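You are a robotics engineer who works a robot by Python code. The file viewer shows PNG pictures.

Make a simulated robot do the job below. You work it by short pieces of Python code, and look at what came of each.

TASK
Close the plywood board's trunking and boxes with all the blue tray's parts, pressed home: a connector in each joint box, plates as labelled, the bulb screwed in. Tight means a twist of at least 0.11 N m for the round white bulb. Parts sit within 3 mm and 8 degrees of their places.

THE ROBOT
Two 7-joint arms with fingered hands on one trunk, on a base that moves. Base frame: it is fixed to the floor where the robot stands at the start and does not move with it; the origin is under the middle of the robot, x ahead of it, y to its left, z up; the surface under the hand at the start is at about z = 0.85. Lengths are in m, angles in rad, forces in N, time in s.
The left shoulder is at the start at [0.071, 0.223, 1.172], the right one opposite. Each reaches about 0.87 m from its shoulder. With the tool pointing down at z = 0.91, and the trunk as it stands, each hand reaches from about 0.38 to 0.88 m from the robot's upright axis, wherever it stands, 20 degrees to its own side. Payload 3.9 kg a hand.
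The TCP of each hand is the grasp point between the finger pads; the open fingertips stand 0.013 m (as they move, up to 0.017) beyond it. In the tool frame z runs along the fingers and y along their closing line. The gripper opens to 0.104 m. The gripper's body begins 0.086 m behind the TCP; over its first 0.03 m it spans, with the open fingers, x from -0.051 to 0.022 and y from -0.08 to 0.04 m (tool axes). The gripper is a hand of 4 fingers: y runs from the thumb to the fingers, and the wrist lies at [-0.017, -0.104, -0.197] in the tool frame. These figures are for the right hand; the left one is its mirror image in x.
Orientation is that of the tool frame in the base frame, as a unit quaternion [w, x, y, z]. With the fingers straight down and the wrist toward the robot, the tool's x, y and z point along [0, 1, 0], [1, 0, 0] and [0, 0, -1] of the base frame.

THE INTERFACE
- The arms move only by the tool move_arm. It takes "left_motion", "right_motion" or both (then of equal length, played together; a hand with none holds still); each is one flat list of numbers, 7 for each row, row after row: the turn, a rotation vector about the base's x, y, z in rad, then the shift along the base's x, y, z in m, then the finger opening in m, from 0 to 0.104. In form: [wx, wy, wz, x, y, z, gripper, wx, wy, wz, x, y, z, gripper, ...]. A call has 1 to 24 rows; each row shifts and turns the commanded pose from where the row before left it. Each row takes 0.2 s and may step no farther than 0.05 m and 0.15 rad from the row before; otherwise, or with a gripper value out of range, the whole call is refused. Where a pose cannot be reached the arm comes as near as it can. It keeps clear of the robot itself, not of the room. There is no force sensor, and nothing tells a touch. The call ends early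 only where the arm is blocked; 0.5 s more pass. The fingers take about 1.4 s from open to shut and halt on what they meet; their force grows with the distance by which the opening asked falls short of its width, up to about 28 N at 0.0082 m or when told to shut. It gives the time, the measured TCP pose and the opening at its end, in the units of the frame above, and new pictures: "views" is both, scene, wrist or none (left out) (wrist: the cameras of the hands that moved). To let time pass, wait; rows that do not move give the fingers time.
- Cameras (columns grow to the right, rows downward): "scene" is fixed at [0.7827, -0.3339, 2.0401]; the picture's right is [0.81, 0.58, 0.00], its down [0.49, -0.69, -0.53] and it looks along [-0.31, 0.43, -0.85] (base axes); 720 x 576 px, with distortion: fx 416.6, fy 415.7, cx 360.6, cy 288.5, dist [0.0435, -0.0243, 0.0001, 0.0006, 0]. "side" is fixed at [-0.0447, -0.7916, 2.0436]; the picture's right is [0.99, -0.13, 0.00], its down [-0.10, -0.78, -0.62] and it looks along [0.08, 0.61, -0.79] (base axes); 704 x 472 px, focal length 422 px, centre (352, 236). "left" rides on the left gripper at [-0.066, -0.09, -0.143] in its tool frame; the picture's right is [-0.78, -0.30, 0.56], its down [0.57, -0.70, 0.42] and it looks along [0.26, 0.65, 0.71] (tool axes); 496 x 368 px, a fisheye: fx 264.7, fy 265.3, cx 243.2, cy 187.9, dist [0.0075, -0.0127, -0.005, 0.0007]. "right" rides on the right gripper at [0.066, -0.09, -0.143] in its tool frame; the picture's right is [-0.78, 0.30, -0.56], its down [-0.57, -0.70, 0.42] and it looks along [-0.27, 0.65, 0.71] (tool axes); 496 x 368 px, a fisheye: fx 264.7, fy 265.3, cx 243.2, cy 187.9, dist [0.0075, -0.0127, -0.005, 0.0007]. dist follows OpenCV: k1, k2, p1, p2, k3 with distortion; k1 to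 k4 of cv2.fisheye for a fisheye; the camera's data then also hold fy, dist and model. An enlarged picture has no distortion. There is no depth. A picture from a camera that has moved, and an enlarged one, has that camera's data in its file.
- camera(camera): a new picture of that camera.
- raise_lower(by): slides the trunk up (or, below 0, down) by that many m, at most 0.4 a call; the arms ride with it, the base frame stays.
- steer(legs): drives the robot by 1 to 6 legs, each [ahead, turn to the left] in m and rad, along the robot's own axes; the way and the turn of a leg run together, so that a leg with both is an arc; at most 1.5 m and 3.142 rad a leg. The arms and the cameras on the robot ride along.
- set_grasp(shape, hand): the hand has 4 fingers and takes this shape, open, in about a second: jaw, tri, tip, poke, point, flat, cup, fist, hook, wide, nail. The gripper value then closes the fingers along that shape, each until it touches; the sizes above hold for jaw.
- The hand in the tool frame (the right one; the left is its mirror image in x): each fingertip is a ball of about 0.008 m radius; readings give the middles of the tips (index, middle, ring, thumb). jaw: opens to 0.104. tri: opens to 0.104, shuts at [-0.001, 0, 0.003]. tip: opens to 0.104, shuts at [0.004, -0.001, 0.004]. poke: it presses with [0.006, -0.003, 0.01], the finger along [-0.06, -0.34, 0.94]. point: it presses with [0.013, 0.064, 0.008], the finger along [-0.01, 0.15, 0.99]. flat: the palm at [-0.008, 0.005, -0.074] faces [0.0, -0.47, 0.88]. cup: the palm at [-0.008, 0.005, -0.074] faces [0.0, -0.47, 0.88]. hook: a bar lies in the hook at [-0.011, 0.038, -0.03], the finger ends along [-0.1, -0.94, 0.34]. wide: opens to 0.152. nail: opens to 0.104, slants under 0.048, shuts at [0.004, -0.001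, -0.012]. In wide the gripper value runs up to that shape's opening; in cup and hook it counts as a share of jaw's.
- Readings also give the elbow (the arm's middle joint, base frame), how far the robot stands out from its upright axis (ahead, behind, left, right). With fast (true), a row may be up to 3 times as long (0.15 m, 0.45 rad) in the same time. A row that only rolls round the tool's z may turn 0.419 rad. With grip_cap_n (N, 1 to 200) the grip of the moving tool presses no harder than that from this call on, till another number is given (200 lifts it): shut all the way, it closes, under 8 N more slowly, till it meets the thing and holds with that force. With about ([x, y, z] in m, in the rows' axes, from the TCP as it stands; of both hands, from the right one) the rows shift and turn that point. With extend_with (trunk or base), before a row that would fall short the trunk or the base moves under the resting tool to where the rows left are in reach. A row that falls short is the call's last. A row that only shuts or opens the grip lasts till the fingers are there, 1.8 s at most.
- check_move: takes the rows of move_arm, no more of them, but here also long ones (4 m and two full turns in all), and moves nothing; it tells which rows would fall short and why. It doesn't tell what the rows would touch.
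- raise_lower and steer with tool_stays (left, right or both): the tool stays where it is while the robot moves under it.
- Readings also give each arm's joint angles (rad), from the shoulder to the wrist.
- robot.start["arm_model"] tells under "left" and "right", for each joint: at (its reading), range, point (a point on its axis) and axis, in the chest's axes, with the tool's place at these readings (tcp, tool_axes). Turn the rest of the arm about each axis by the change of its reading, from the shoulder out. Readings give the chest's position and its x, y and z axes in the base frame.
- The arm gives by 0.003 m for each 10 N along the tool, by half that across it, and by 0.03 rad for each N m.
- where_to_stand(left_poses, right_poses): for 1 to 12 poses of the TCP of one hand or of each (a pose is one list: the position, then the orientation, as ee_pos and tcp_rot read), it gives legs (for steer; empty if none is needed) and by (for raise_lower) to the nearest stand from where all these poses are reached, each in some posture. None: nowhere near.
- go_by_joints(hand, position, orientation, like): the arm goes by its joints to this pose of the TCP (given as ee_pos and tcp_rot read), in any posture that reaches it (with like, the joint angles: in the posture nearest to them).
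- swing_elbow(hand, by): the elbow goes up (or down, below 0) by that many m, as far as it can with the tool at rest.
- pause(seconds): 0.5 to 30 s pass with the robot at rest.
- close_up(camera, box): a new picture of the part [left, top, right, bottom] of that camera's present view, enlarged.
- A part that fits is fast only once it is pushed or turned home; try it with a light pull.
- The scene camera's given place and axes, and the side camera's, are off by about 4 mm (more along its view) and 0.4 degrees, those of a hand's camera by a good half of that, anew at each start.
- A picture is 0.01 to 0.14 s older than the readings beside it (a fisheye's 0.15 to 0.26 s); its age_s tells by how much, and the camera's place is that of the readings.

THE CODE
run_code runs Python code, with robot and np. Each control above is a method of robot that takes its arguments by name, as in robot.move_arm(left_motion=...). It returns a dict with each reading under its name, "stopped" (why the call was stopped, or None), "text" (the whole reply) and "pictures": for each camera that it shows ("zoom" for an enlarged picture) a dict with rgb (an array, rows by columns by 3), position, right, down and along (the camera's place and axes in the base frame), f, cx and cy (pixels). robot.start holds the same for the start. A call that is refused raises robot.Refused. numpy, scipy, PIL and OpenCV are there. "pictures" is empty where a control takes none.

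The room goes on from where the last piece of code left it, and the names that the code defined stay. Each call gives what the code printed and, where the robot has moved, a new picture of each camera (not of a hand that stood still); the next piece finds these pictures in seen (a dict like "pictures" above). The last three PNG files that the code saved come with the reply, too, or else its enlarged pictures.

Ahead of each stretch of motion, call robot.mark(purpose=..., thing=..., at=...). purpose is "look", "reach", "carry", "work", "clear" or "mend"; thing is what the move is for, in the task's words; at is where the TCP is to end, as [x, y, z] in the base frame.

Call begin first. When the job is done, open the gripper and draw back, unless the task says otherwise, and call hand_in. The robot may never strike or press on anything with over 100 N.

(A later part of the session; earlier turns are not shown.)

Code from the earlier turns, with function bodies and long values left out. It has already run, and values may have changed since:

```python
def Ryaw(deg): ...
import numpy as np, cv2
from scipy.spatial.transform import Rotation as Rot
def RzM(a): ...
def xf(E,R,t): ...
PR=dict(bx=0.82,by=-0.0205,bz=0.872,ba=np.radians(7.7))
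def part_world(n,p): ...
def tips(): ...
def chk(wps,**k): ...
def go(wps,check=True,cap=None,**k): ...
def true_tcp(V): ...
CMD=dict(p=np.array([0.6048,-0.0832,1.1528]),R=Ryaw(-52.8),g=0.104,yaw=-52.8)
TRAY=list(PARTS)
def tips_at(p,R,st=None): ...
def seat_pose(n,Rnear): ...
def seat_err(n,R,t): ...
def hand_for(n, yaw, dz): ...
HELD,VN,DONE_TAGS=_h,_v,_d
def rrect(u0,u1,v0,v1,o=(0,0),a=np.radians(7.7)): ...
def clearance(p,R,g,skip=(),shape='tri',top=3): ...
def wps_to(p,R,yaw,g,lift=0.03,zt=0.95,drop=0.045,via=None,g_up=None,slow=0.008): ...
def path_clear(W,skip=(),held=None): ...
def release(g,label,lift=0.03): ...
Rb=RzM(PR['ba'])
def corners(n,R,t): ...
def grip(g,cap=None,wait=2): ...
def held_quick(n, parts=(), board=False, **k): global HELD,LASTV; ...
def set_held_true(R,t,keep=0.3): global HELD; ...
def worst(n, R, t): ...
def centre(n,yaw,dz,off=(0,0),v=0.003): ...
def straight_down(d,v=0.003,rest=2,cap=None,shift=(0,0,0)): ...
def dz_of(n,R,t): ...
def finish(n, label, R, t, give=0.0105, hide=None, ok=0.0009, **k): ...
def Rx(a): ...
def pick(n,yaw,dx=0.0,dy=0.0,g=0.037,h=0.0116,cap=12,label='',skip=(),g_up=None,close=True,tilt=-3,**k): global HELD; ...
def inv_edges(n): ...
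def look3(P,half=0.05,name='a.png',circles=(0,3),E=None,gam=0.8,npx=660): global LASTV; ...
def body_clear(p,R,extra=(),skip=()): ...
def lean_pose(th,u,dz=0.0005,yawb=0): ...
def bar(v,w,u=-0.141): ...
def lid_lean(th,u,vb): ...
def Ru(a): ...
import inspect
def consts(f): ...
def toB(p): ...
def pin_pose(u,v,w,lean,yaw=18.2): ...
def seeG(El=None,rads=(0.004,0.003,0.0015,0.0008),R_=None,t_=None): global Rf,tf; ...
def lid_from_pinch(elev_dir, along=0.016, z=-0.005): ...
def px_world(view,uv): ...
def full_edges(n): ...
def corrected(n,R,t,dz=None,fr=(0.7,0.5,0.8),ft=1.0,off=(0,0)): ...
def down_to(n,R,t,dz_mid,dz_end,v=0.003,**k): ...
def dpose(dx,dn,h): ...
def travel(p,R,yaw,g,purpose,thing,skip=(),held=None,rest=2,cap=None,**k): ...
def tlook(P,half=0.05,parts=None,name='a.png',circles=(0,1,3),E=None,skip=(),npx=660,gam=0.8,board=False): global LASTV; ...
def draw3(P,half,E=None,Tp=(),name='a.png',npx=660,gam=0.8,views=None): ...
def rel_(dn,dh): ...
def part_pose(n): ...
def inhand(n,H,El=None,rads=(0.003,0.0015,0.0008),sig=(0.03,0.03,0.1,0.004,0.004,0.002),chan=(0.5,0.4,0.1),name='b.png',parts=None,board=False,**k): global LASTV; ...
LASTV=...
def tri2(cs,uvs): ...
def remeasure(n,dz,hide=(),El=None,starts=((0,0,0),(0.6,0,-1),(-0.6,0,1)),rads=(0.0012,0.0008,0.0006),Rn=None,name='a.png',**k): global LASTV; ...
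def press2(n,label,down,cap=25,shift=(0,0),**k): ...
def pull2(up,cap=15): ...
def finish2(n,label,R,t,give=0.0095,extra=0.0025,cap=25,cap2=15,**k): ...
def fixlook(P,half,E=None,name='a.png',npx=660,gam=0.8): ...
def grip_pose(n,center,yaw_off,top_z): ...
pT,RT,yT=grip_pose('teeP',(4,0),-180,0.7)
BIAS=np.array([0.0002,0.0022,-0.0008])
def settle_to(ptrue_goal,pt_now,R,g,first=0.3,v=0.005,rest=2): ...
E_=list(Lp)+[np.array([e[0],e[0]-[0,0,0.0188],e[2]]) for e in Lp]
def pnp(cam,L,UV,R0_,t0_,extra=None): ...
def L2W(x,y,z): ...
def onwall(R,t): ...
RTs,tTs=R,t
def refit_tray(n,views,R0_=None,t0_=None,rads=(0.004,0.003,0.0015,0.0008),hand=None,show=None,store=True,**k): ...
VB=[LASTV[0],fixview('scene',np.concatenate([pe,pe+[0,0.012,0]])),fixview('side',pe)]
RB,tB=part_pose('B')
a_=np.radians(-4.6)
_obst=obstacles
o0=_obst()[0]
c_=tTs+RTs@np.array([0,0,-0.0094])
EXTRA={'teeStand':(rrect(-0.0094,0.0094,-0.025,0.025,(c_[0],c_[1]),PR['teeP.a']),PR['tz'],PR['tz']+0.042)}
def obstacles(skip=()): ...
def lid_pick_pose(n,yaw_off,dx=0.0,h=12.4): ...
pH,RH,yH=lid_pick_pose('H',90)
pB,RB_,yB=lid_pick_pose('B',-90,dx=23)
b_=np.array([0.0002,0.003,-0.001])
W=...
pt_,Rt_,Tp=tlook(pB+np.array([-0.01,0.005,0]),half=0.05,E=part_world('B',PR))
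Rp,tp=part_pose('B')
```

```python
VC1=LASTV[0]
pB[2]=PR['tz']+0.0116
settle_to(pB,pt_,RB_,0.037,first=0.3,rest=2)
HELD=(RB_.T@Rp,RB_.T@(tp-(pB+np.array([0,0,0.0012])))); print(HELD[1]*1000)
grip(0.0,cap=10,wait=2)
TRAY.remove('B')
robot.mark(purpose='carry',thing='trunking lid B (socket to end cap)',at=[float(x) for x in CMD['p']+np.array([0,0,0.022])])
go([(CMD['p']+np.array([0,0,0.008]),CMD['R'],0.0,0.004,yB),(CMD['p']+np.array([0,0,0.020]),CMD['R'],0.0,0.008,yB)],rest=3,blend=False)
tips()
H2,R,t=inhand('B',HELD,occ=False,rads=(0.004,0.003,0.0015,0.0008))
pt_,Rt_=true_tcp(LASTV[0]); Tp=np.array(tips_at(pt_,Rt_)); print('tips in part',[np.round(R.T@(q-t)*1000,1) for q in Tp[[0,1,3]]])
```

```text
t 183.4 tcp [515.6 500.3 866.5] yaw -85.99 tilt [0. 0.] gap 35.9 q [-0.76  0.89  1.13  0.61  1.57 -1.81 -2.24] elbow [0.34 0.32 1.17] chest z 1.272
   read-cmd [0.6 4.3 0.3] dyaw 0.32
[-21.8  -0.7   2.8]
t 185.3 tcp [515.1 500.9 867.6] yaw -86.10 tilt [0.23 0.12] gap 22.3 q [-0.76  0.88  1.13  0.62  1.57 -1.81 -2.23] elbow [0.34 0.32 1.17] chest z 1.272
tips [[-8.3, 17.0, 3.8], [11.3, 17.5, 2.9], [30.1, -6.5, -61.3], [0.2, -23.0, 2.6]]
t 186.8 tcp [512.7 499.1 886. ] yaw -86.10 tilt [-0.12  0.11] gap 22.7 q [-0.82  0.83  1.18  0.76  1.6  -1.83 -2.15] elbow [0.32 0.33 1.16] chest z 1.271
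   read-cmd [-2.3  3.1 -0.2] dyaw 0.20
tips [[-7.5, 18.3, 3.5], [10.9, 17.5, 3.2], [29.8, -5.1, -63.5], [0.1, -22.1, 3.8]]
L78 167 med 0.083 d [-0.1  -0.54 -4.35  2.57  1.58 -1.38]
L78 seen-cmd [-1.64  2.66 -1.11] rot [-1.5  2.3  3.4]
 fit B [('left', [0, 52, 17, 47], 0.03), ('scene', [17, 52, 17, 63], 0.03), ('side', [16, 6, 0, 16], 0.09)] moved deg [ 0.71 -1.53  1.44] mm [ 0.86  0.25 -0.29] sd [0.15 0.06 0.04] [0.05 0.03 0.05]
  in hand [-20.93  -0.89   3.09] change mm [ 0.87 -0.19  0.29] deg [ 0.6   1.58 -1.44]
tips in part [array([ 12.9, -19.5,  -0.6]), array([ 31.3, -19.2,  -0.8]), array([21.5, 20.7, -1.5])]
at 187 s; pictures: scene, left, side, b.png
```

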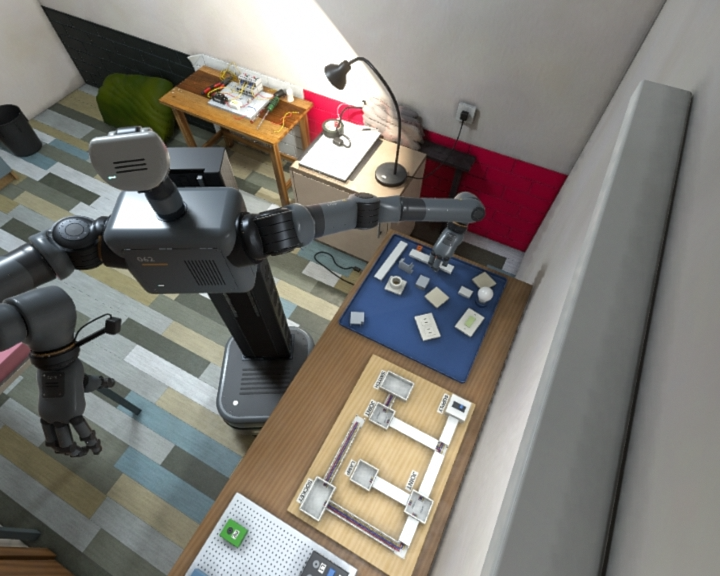

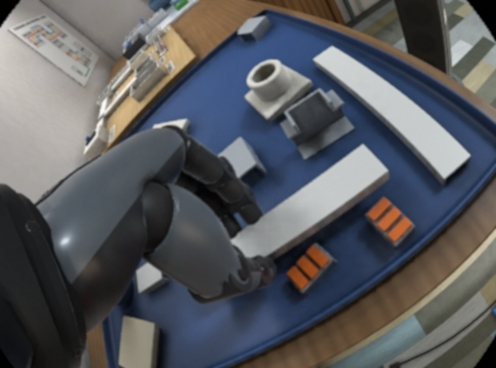

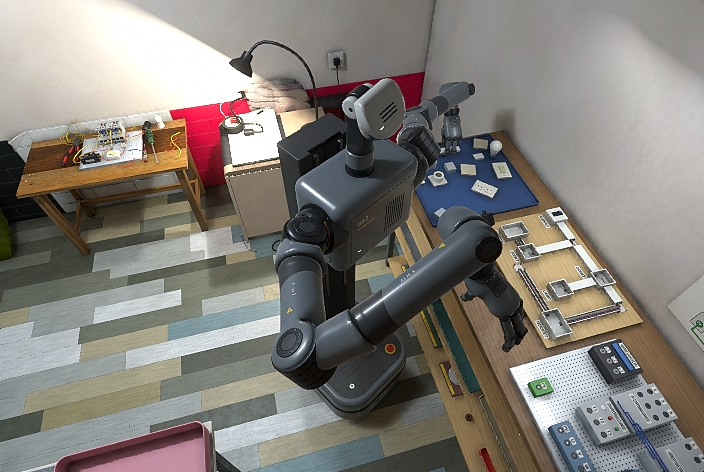

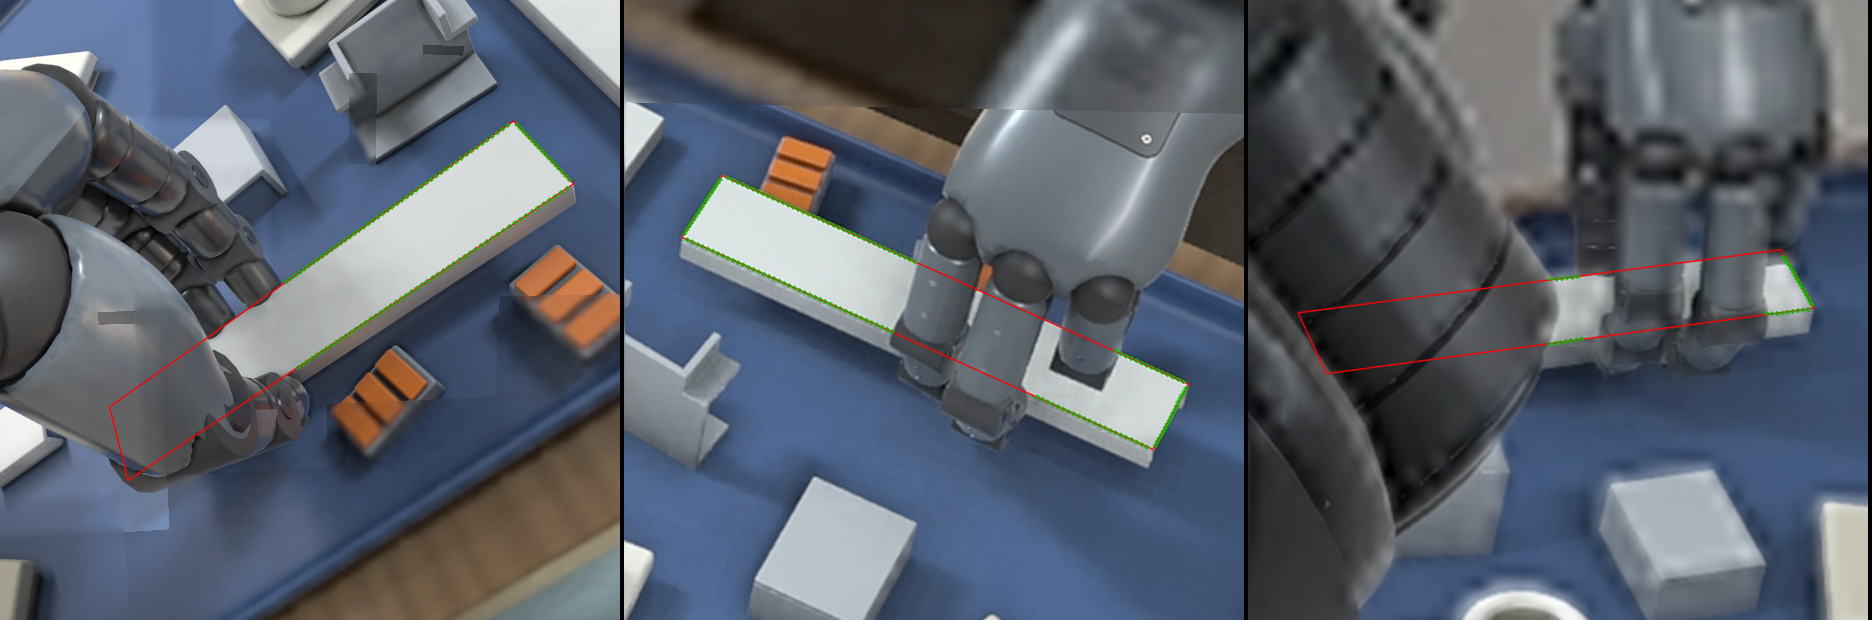

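```python
HELD=H2
def carry2(n,yaw,dz,label,off=(0,0),vmax=0.035,wmax=0.12,rest=4,bias=None,**k):
    p_,R_=hand_for(n,yaw,dz); p_=p_+Rb@np.array([off[0],off[1],0])-(BIAS if bias is None else bias)
    y_=np.degrees(np.arctan2(R_[1,1],R_[0,1])); y_=yaw+(y_-yaw+180)%360-180
    W=wps_to(p_,R_,y_,CMD['g'],**k); path_clear(W,held=n)
    if not chk(W,vmax=vmax,wmax=wmax): raise RuntimeError('reach')
    robot.mark(purpose='carry',thing=label,at=[float(x) for x in p_])
    go(W,check=False,rest=rest,vmax=vmax,wmax=wmax); tips()
carry2('B',7.7,0.016,'trunking lid B (socket to end cap)',off=(0,0.004),lift=0.025,zt=0.93,drop=0.022)
def hover_meas(n,El=None,**k):
    global HELD
    H2,R,t=inhand(n,HELD,parts=[],board=True,chan=(0,0.1,0.9),rads=(0.002,0.0012,0.0008,0.0006),name='a.png',El=El,**k); seat_err(n,R,t); worst(n,R,t); HELD=H2
    return R,t
R,t=hover_meas('B')
```

```text
rows 21 14 22 10:teeStand 24 25 46 51 52 49 51 35 28 28 29 29 28 24 10:socket 3:socket 3:socket 3:socket
t 192.9 tcp [ 616.3 -160.5  897. ] yaw 6.17 tilt [-1.4  -1.05] gap 22.3 q [-0.13  0.22 -0.09  2.03 -0.37 -1.56  1.09] elbow [0.3  0.1  0.99] chest z 1.271
   read-cmd [-1.   2.2 -1.8] dyaw -0.09
tips [[-7.5, 18.3, 3.5], [10.9, 17.5, 3.2], [29.9, -4.1, -65.2], [0.1, -22.1, 3.8]]
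L79 552 med 0.041 d [ 3.98 -3.11  0.35 -0.85  2.27  1.48]
L79 seen-cmd [-0.61  2.25 -1.63] rot [ 1.7 -4.6 -1. ]
 fit B [('left', [0, 52, 17, 47], 0.01), ('scene', [0, 52, 17, 47], 0.05), ('side', [1, 62, 17, 33], 0.03)] moved deg [ 0.83  0.71 -0.17] mm [-0.18  0.32 -0.76] sd [0.12 0.15 0.07] [0.05 0.05 0.1 ]
  in hand [-20.57  -1.05   3.84] change mm [ 0.36 -0.15  0.75] deg [0.62 0.89 0.17]
  B off seat (u,v,w) mm [-0.94  4.51 14.38] rot (u,v,w) deg [ 0.98  0.32 -0.23]
  bottom corner errors u -1.32..-0.67 v 4.61..4.74 w 13.0..15.8
at 193 s; pictures: scene, left, side, a.png
```

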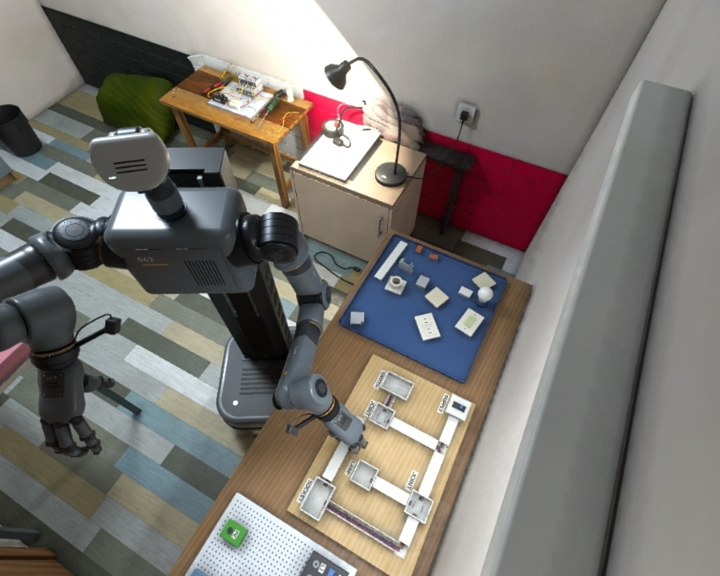

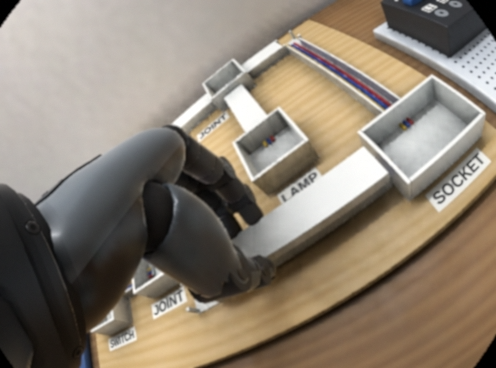

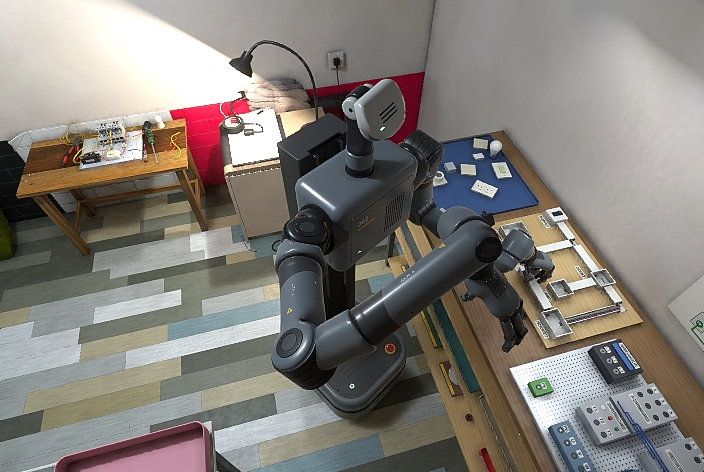

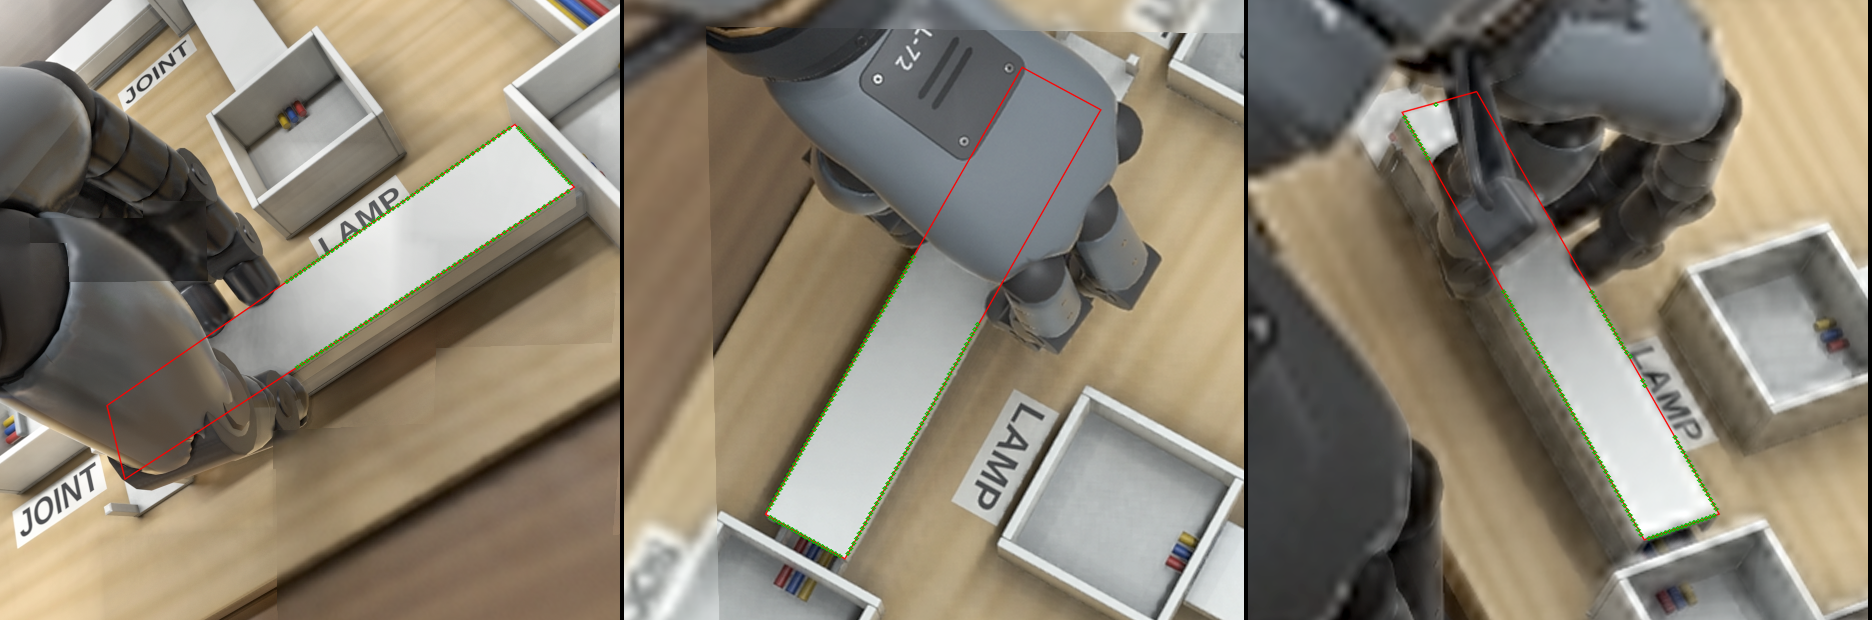

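```python
p1,R1=corrected('B',R,t,0.0115,fr=(1,0.7,1))
go([(p1,R1,0.0,0.004,CMD['yaw'])],rest=4,blend=False)
R,t=hover_meas('B')
```

```text
t 194.2 tcp [ 618.2 -165.1  894.6] yaw 6.76 tilt [-2.52 -1.29] gap 22.3 q [-0.13  0.21 -0.09  2.02 -0.38 -1.54  1.11] elbow [0.3  0.1  0.98] chest z 1.271
   read-cmd [-0.5  1.9 -1.1] dyaw 0.24
L80 515 med 0.041 d [-1.47 -1.56 -4.   -1.23  2.3   1.15]
L80 seen-cmd [-0.76  2.45 -1.23] rot [-1.1 -0.7  4.3]
 fit B [('left', [0, 52, 17, 48], 0.02), ('scene', [0, 52, 17, 47], 0.06), ('side', [2, 62, 17, 37], 0.06)] moved deg [ 0.09 -0.13  0.04] mm [ 0.06 -0.05 -0.11] sd [0.12 0.15 0.07] [0.05 0.05 0.1 ]
  in hand [-20.62  -0.99   3.95] change mm [-0.05  0.06  0.11] deg [-0.14  0.08 -0.03]
  B off seat (u,v,w) mm [ 0.04  0.17 11.88] rot (u,v,w) deg [-0.06  0.2   0.34]
  bottom corner errors u -0.46..0.47 v 0.08..0.24 w 11.8..12.0
at 194 s; pictures: scene, left, side, a.png
```

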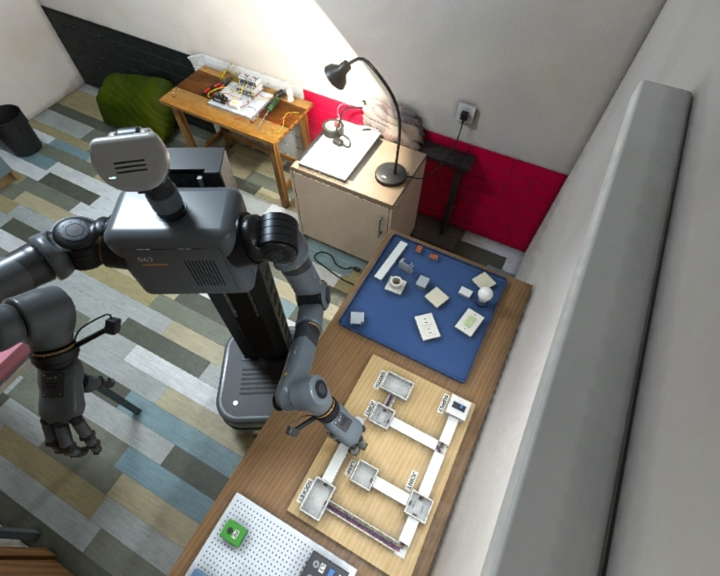

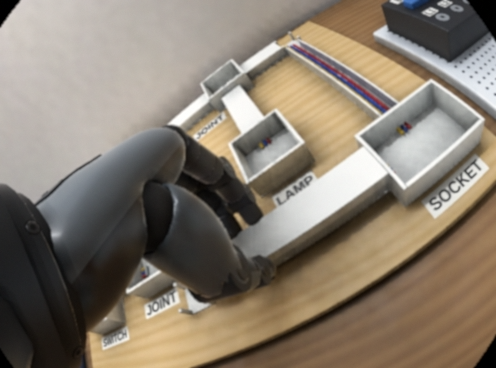

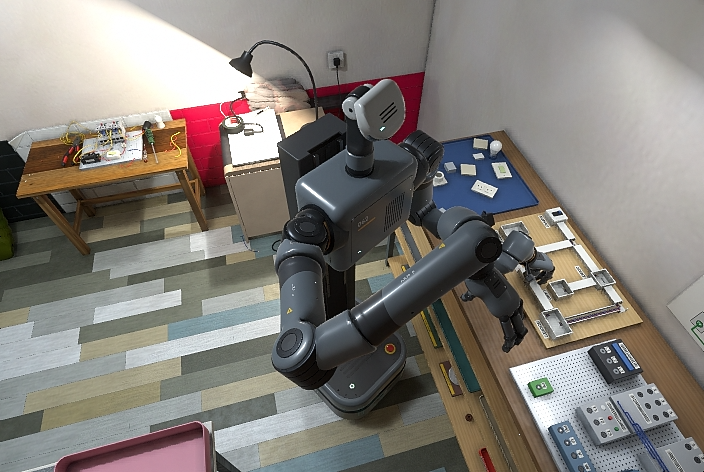

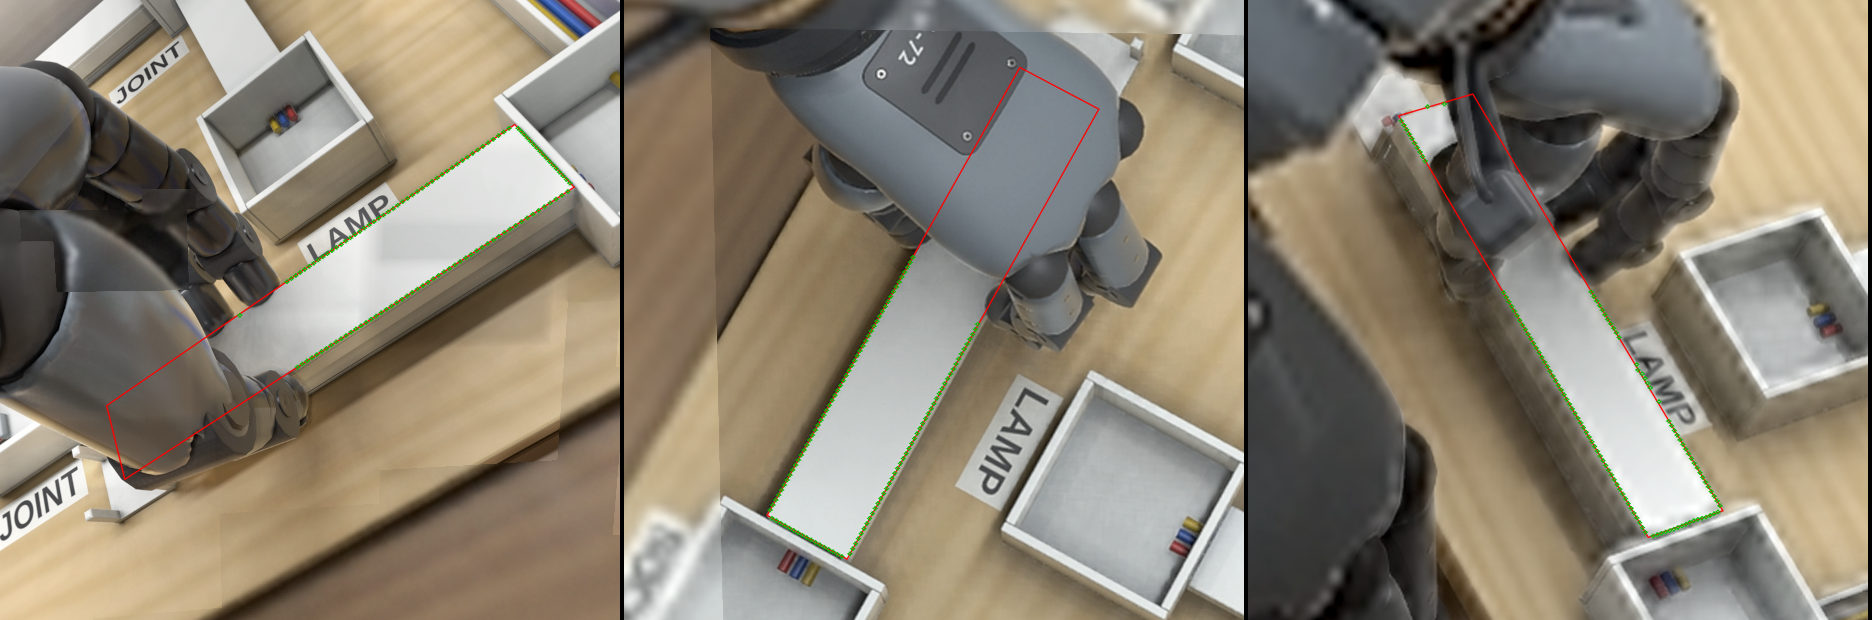

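```python
p1,R1=corrected('B',R,t,0.0026,fr=(0,0,0.6),ft=1.0)
go([(p1,R1,0.0,0.003,CMD['yaw'])],rest=3,blend=False)
R,t=remeasure('B',0.0026,starts=((0,0,0),(0,0,3),(0,0,5.5)),name='c.png')
ok_=dz_of('B',R,t)<0.0042 and abs(np.degrees((Rb.T@Rot.from_matrix(R@seat_pose('B',R)[0].T).as_rotvec())[0]))<1.0
if ok_: R,t=finish2('B','trunking lid B',R,t,give=0.011)
```

```text
t 195.7 tcp [ 617.9 -163.5  885.1] yaw 6.76 tilt [-2.52 -1.29] gap 22.3 q [-0.14  0.21 -0.09  2.   -0.38 -1.52  1.12] elbow [0.3  0.11 0.98] chest z 1.271
   read-cmd [-0.9  3.6 -1.3] dyaw 0.45
L81 517 med 0.049 d [-3.38 -3.07 -6.02 -1.53  2.44  1.34]
L81 seen-cmd [-0.67  2.81 -1.27] rot [-0.8 -0.5  7.5]
 fit B [('left', [0, 52, 17, 48], 0.02), ('scene', [0, 52, 17, 47], 0.04), ('side', [0, 62, 0, 48], 0.03)] moved deg [-0.37  0.22  0.12] mm [ 0.04  0.62 -0.  ] sd [0.13 0.15 0.07] [0.06 0.05 0.1 ]
  B off seat (u,v,w) mm [0.12 0.61 2.6 ] rot (u,v,w) deg [-0.34  0.27  0.12]
 fit B [('left', [0, 52, 17, 48], 0.02), ('scene', [0, 52, 17, 47], 0.04), ('side', [0, 62, 0, 48], 0.03)] moved deg [-0.37  0.22  0.12] mm [ 0.03  0.62 -3.  ] sd [0.13 0.15 0.07] [0.06 0.05 0.1 ]
  B off seat (u,v,w) mm [0.12 0.61 2.6 ] rot (u,v,w) deg [-0.33  0.27  0.12]
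 fit B [('left', [0, 29, 17, 0], 0.02), ('scene', [0, 52, 17, 47], 0.03), ('side', [3, 28, 0, 2], 0.04)] moved deg [ 0.09 -0.79  0.13] mm [ 0.06  0.64 -5.01] sd [0.28 0.69 0.08] [0.06 0.06 0.28]
  B off seat (u,v,w) mm [0.14 0.63 3.09] rot (u,v,w) deg [-0.01 -0.79  0.13]
  points [343, 343, 195] take 0
  bottom corner errors u -0.10..0.24 v 0.52..0.58 w 2.1..3.1
t 197.4 tcp [ 618.6 -164.7  881.5] yaw 6.76 tilt [-2.66 -1.62] gap 20.3 q [-0.14  0.22 -0.1   1.98 -0.38 -1.49  1.15] elbow [0.3  0.11 0.99] chest z 1.271
   give 8.7
L82 514 med 0.043 d [  6.4   -4.34 -12.84  -6.56  -2.03  -5.39]
L82 seen-cmd [-0.53  2.81  8.24] rot [ -6.1 -11.2   7.8]
 fit B [('left', [0, 51, 17, 47], 0.01), ('scene', [0, 51, 17, 46], 0.06), ('side', [0, 60, 0, 46], 0.04)] moved deg [-0.21  0.66  0.04] mm [-0.04  0.43  0.45] sd [0.14 0.16 0.08] [0.06 0.06 0.11]
  B off seat (u,v,w) mm [0.01 0.43 0.65] rot (u,v,w) deg [-0.12  0.68  0.04]
 fit B [('left', [0, 51, 17, 47], 0.01), ('scene', [0, 51, 17, 46], 0.06), ('side', [0, 60, 0, 46], 0.04)] moved deg [-0.21  0.66  0.04] mm [-0.05  0.43 -1.04] sd [0.14 0.16 0.08] [0.06 0.06 0.11]
  B off seat (u,v,w) mm [0.01 0.43 0.66] rot (u,v,w) deg [-0.12  0.68  0.04]
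  points [335, 335] take 0
  bottom corner errors u -0.16..-0.05 v 0.40..0.42 w 0.3..1.0
t 198.7 tcp [ 618.4 -163.4  884.2] yaw 6.67 tilt [-2.45 -1.2 ] gap 18.4 q [-0.14  0.22 -0.1   2.   -0.37 -1.52  1.13] elbow [0.3  0.11 0.99] chest z 1.269
   give -2.1
L83 515 med 0.039 d [-3.53 -2.81 -5.15 -1.43  2.94  1.97]
L83 seen-cmd [-0.68  3.15 -2.01] rot [-0.4  0.   6.8]
 fit B [('left', [0, 51, 17, 47], 0.01), ('scene', [0, 51, 17, 46], 0.06), ('side', [0, 61, 0, 46], 0.03)] moved deg [-0.13  0.67  0.04] mm [-0.05  0.46  0.19] sd [0.14 0.15 0.08] [0.06 0.06 0.11]
  B off seat (u,v,w) mm [0.01 0.46 0.69] rot (u,v,w) deg [-0.04  0.68  0.04]
 fit B [('left', [0, 51, 17, 47], 0.01), ('scene', [0, 51, 17, 46], 0.06), ('side', [0, 61, 0, 46], 0.03)] moved deg [-0.13  0.67  0.04] mm [-0.05  0.46 -1.81] sd [0.14 0.15 0.08] [0.06 0.06 0.11]
  B off seat (u,v,w) mm [0.01 0.46 0.69] rot (u,v,w) deg [-0.04  0.68  0.04]
  points [336, 336] take 0
  bottom corner errors u -0.16..-0.05 v 0.44..0.46 w 0.5..0.9
at 199 s; pictures: scene, left, side, c.png, b.png, a.png
```

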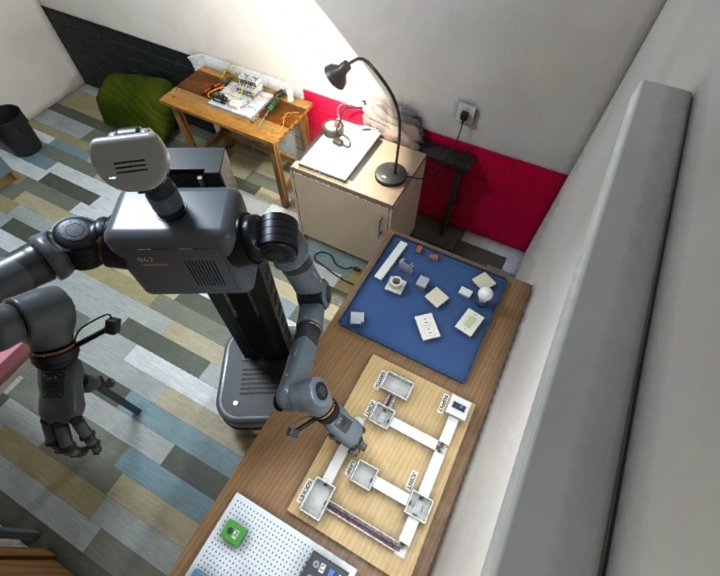

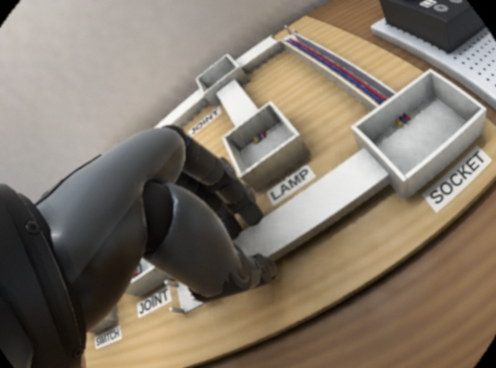

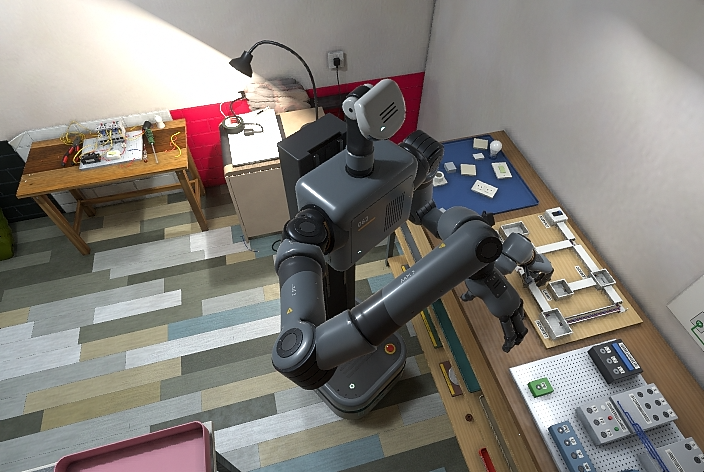

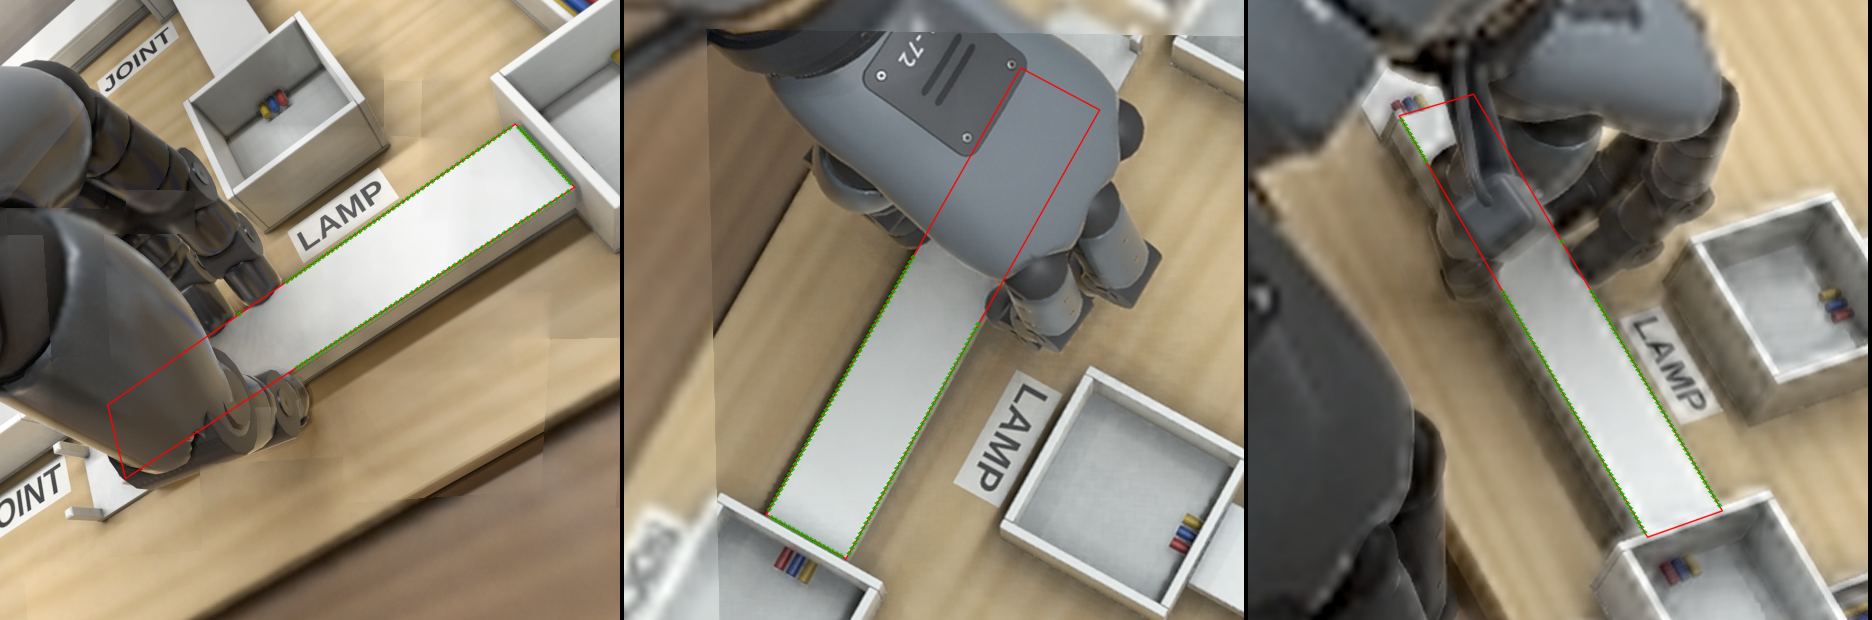

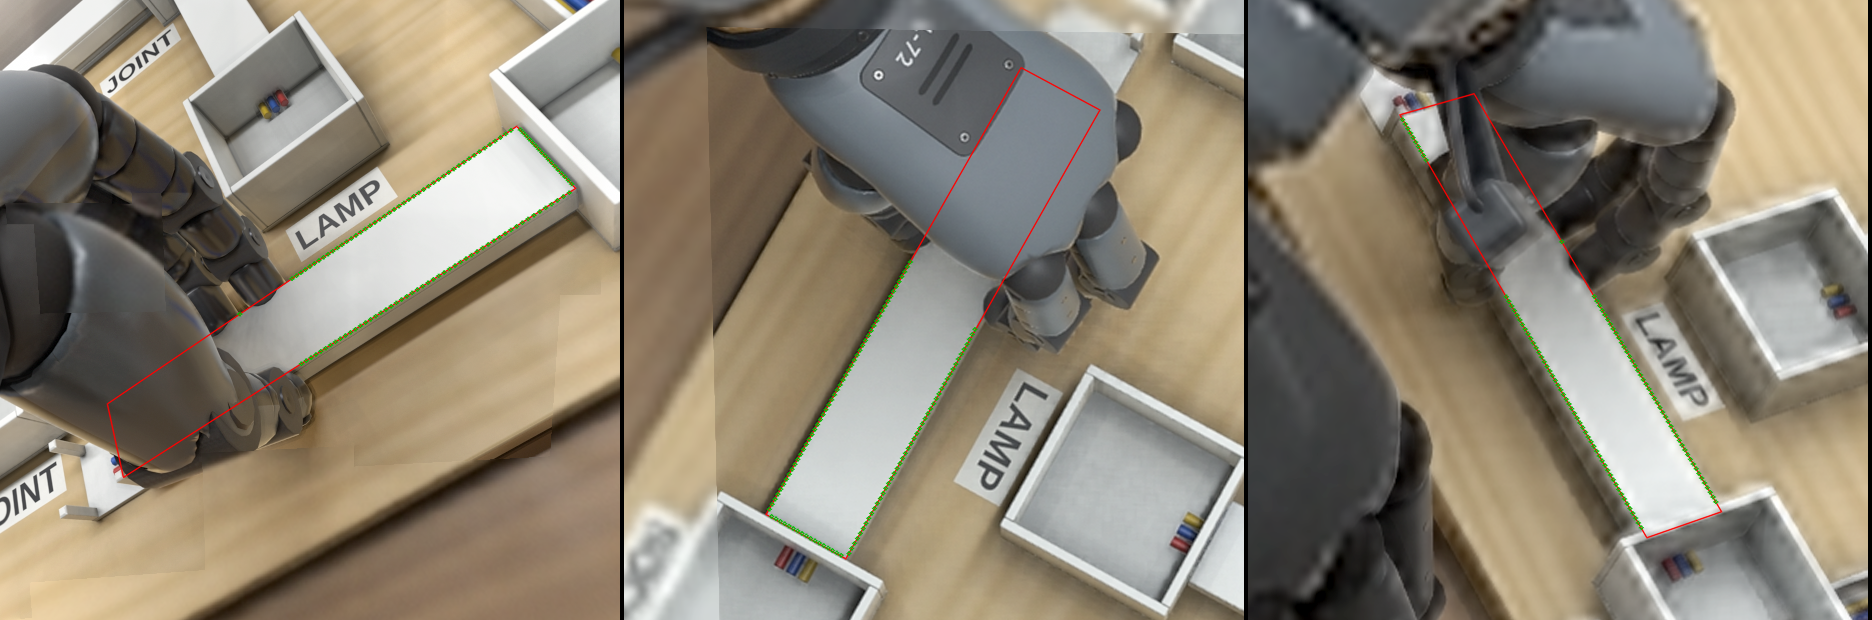

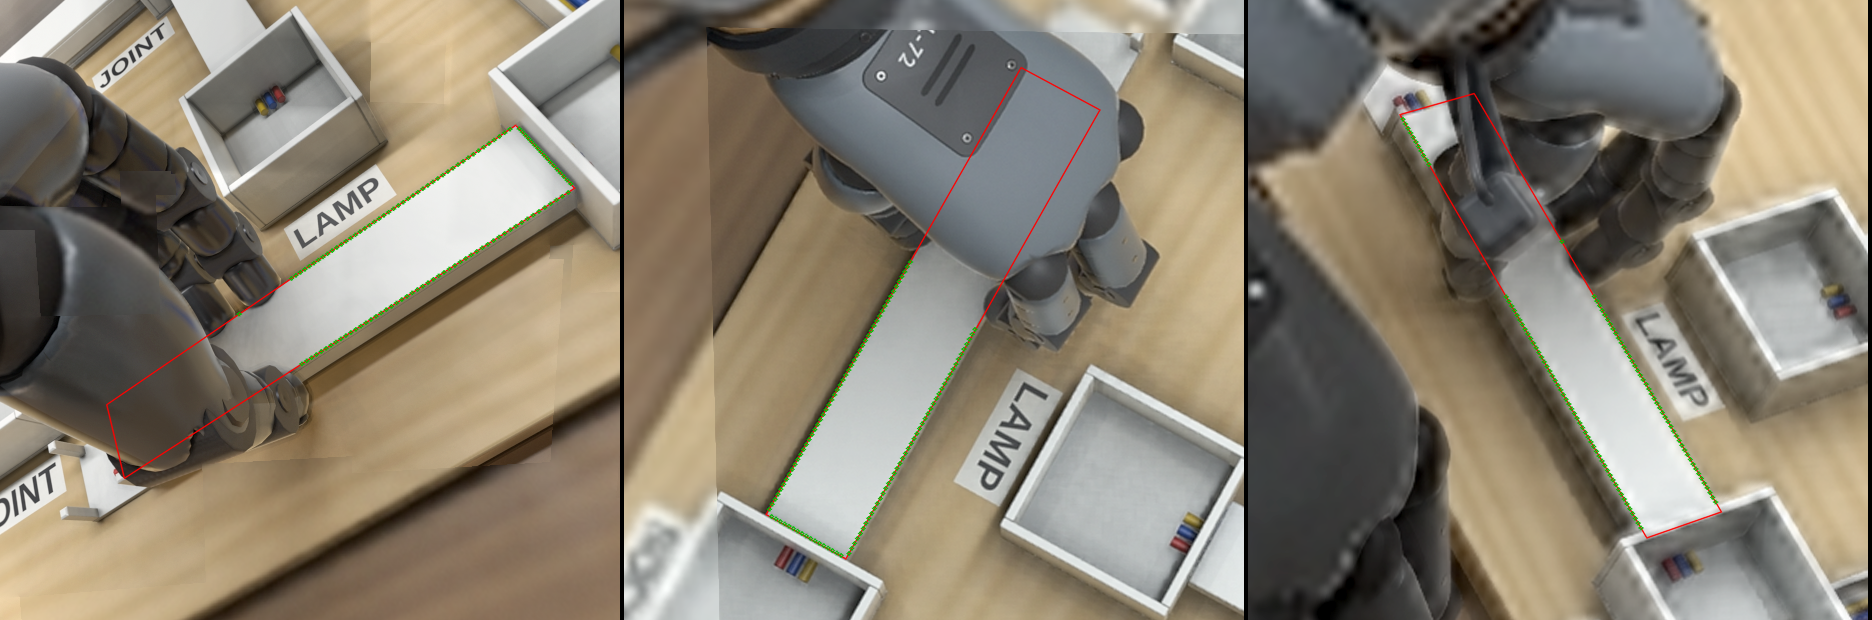

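```python
DONE_TAGS.append('B')
release(0.037,'trunking lid B')
BIAS=np.array([0.0,0.0025,-0.0009])
yA=np.degrees(PR['A.a'])-90; RA=Ryaw(yA)
piv=tTs+RTs@np.array([-0.0169,0,-0.0188]); piv[2]=PR['tz']; ex=np.array([-RTs[0,2],-RTs[1,2],0]); ex/=np.linalg.norm(ex); print(piv,ex)
MID=np.array([0.011,0.0268,0.0037])
def push_pose(s,h): return piv+ex*s/1000+np.array([0,0,h/1000])-RA@MID
print(clearance(push_pose(-31,36),RA,0.037))
travel(push_pose(-31.5,36.5)-BIAS,RA,yA,0.037,'mend','tee cover that stands on its side: tip it back onto its feet',zt=0.935,drop=0.03,lift=0.02,rest=3)
pt_,Rt_,Tp=tlook(tTs,half=0.05,E=xf(np.array(E_),RTs,tTs))
print('middle tip',(Tp[1]-piv)@ex*1000,(Tp[1]-piv)@np.cross([0,0,1],ex)*1000,(Tp[1]-piv)[2]*1000)
```

```text
[0.4325 0.4422 0.8541] [0.0278 0.9996 0.    ]
[(3.6, 'teeStand'), (9.2, 'holder'), (16.8, 'lampP')]
rows 20 8:runB 22 36 37 42 40 45 53 58 58 58 68 54 33 28 19 9:teeStand 7:holder 7:holder 7:holder
left hand would fall short: row 7, 8, 9, 10, 11, 12, 13, 14, 15, 16 (row 7: the arm would meet the robot's body; short by 0.034 m and 0.0 rad; another posture of the arm reaches the last pose; with extend_with the robot looks for a place from which the rows are in reach)
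left fingertips at the last pose, as now bent (base frame): [[0.431, 0.391, 0.89], [0.43, 0.411, 0.89], [0.396, 0.428, 0.948], [0.378, 0.397, 0.891]]
Traceback (most recent call last):
  File "code137", line 9, in <module>
    travel(push_pose(-31.5,36.5)-BIAS,RA,yA,0.037,'mend','tee cover that stands on its side: tip it back onto its feet',zt=0.935,drop=0.03,lift=0.02,rest=3)
    ~~~~~~^^^^^^^^^^^^^^^^^^^^^^^^^^^^^^^^^^^^^^^^^^^^^^^^^^^^^^^^^^^^^^^^^^^^^^^^^^^^^^^^^^^^^^^^^^^^^^^^^^^^^^^^^^^^^^^^^^^^^^^^^^^^^^^^^^^^^^^^^^^^^^^^^^
  File "code100", line 4, in travel
    if not chk(W): raise RuntimeError('reach')
                   ^^^^^^^^^^^^^^^^^^^^^^^^^^^
RuntimeError: reach
at 200 s; pictures: scene, left, side
```

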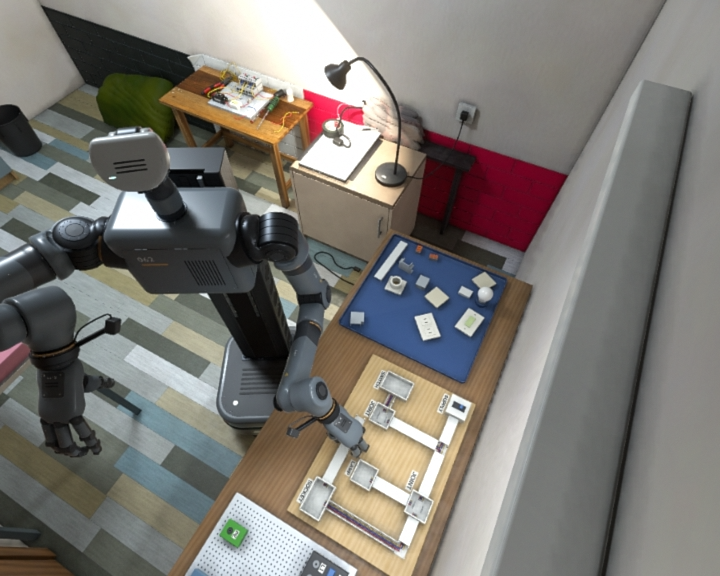

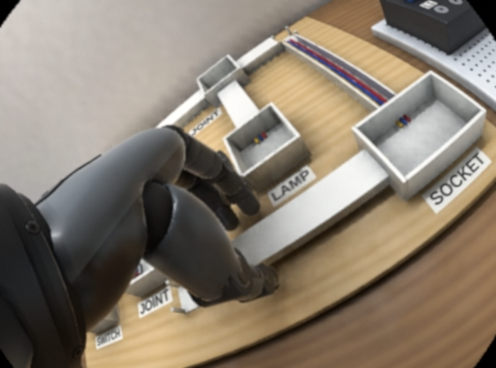

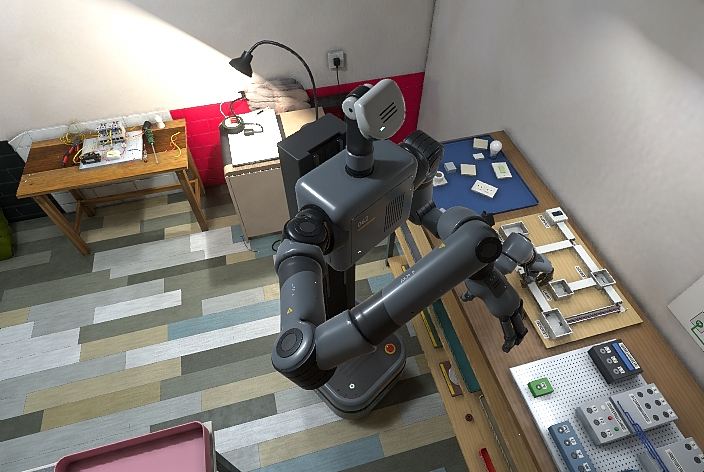

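```python
def chkq(W,**k):
    import io,contextlib
    s=io.StringIO()
    with contextlib.redirect_stdout(s): ok=chk(W,**k)
    return ok,s.getvalue().split('\n')[0][:230]
pg_=push_pose(-31.5,36.5)-BIAS
def mkpath(pg,yaw,g,vias,lift=0.022,zt=0.935,drop=0.03,R=None):
    W=[(CMD['p']+np.array([0,0,lift]),CMD['R'],g,0.02,CMD['yaw'])]
    for (x,y,yy) in vias: W.append((np.array([x/1000,y/1000,zt]),yy,g))
    Rg=Ryaw(yaw) if R is None else R
    W+=[(pg+np.array([0,0,drop]),Rg,g,0.045,yaw),(pg+np.array([0,0,0.012]),Rg,g,0.02,yaw),(pg,Rg,g,0.008,yaw)]
    return W
for vias in [[(640,100,0),(540,330,0)],[(600,50,-25),(500,300,-25)],[(600,50,30),(500,300,30)],[(580,0,-40),(480,280,-40)],[(680,100,5),(600,380,5)]]:
    print(vias,chkq(mkpath(pg_,yA,0.037,vias)))
```

```text
[(640, 100, 0), (540, 330, 0)] (False, "left hand would fall short: row 16, 17, 18, 19 (row 16: the arm would meet the robot's body; short by 0.045 m and 0.017 rad; another posture of the arm reaches the last pose; with extend_with the robot looks for a place from which")
[(600, 50, -25), (500, 300, -25)] (False, "left hand would fall short: row 15, 16, 17, 18, 19 (row 15: the arm would meet the robot's body; short by 0.031 m and 0.105 rad; another posture of the arm reaches the last pose; with extend_with the robot looks for a place from w")
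[(600, 50, 30), (500, 300, 30)] (False, "left hand would fall short: row 13, 14, 15, 16, 17, 18, 19 (row 13: the arm would meet the robot's body; short by 0.03 m and 0.035 rad; another posture of the arm reaches the last pose; with extend_with the robot looks for a place")
[(580, 0, -40), (480, 280, -40)] (False, 'left hand would fall short: row 10, 11, 17, 18, 19, 20, 21 (row 10: joint 1, 4 at its end (1 is at the shoulder); short by 0.023 m and 0.0 rad; another posture of the arm reaches the last pose; with extend_with the robot looks for')
[(680, 100, 5), (600, 380, 5)] (False, "left hand would fall short: row 18, 19, 20 (row 18: the arm would meet the robot's body; short by 0.024 m and 0.0 rad; another posture of the arm reaches the last pose; with extend_with the robot looks for a place from which the r")
at 200 s; pictures: scene, side
```

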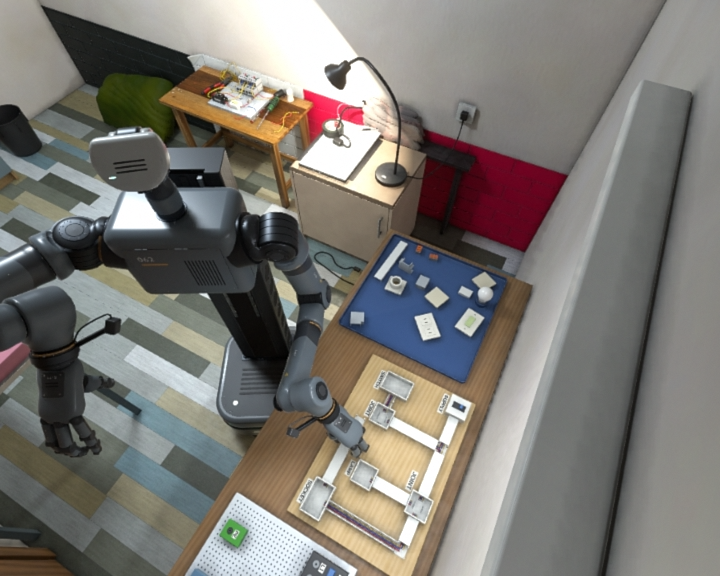

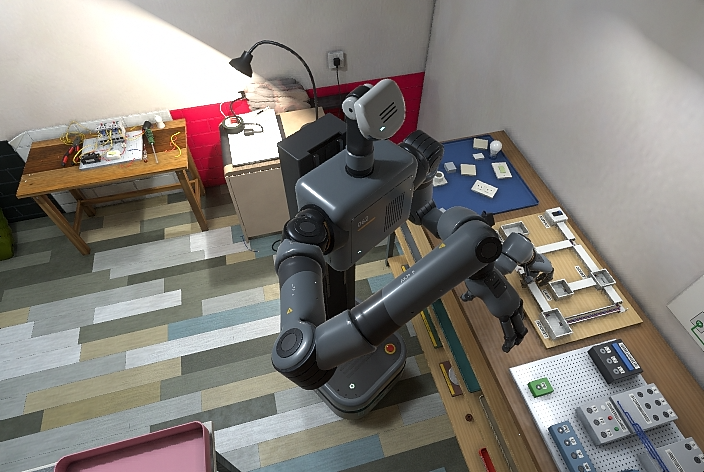

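```python
pH,RH,yH=lid_pick_pose('H',90)
W=wps_to(pH+np.array([0,0,0.013])-BIAS,RH,yH,0.037,lift=0.022,zt=0.95,drop=0.05); path_clear(W,skip=('H',)); ok,msg=chkq(W); print(ok,msg)
print([body_clear(w[0],w[1] if not np.isscalar(w[1]) else Ryaw(w[1]),skip=('H',))[0] for w in W])
if ok:
    robot.mark(purpose='reach',thing='trunking lid H (joint box to switch box)',at=[float(x) for x in pH])
    go(W,check=False,rest=3)
    pt_,Rt_,Tp=tlook(pH,half=0.045,E=part_world('H',PR))
    Rp,tp=part_pose('H'); print('tips in part',[np.round(Rp.T@(q-tp)*1000,1) for q in Tp[[0,1,3]]])
```

```text
rows 22 8:runB 23 43 47 49 49 49 50 59 74 72 72 72 72 40 23 26 28 22 18 16 16
True 
[(52.9, 'lamp', 7), (84.4, 'J1', 7), (72.8, 'bulb', 7), (47.8, 'bulb', 7), (40.6, 'bulb', 9), (28.7, 'bulb', 9)]
t 205.3 tcp [648.1 466.2 879.7] yaw 94.47 tilt [-0.    0.11] gap 38.2 q [-0.36  0.48  1.08  1.39 -0.1  -1.55  1.42] elbow [0.32 0.23 1.04] chest z 1.270
   read-cmd [ 0.   3.1 -0.7] dyaw 0.04
L84 145 med 0.131 d [-0.07 -2.42  0.3   0.66 -1.23  1.22]
L84 seen-cmd [ 0.78  1.52 -0.73] rot [1.1 2.  0.8]
tips in part [array([10.8, 25.8, 11.6]), array([-9.3, 25.4, 11.4]), array([  2.3, -28. ,  13.7])]
at 205 s; pictures: scene, left, side, a.png
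```

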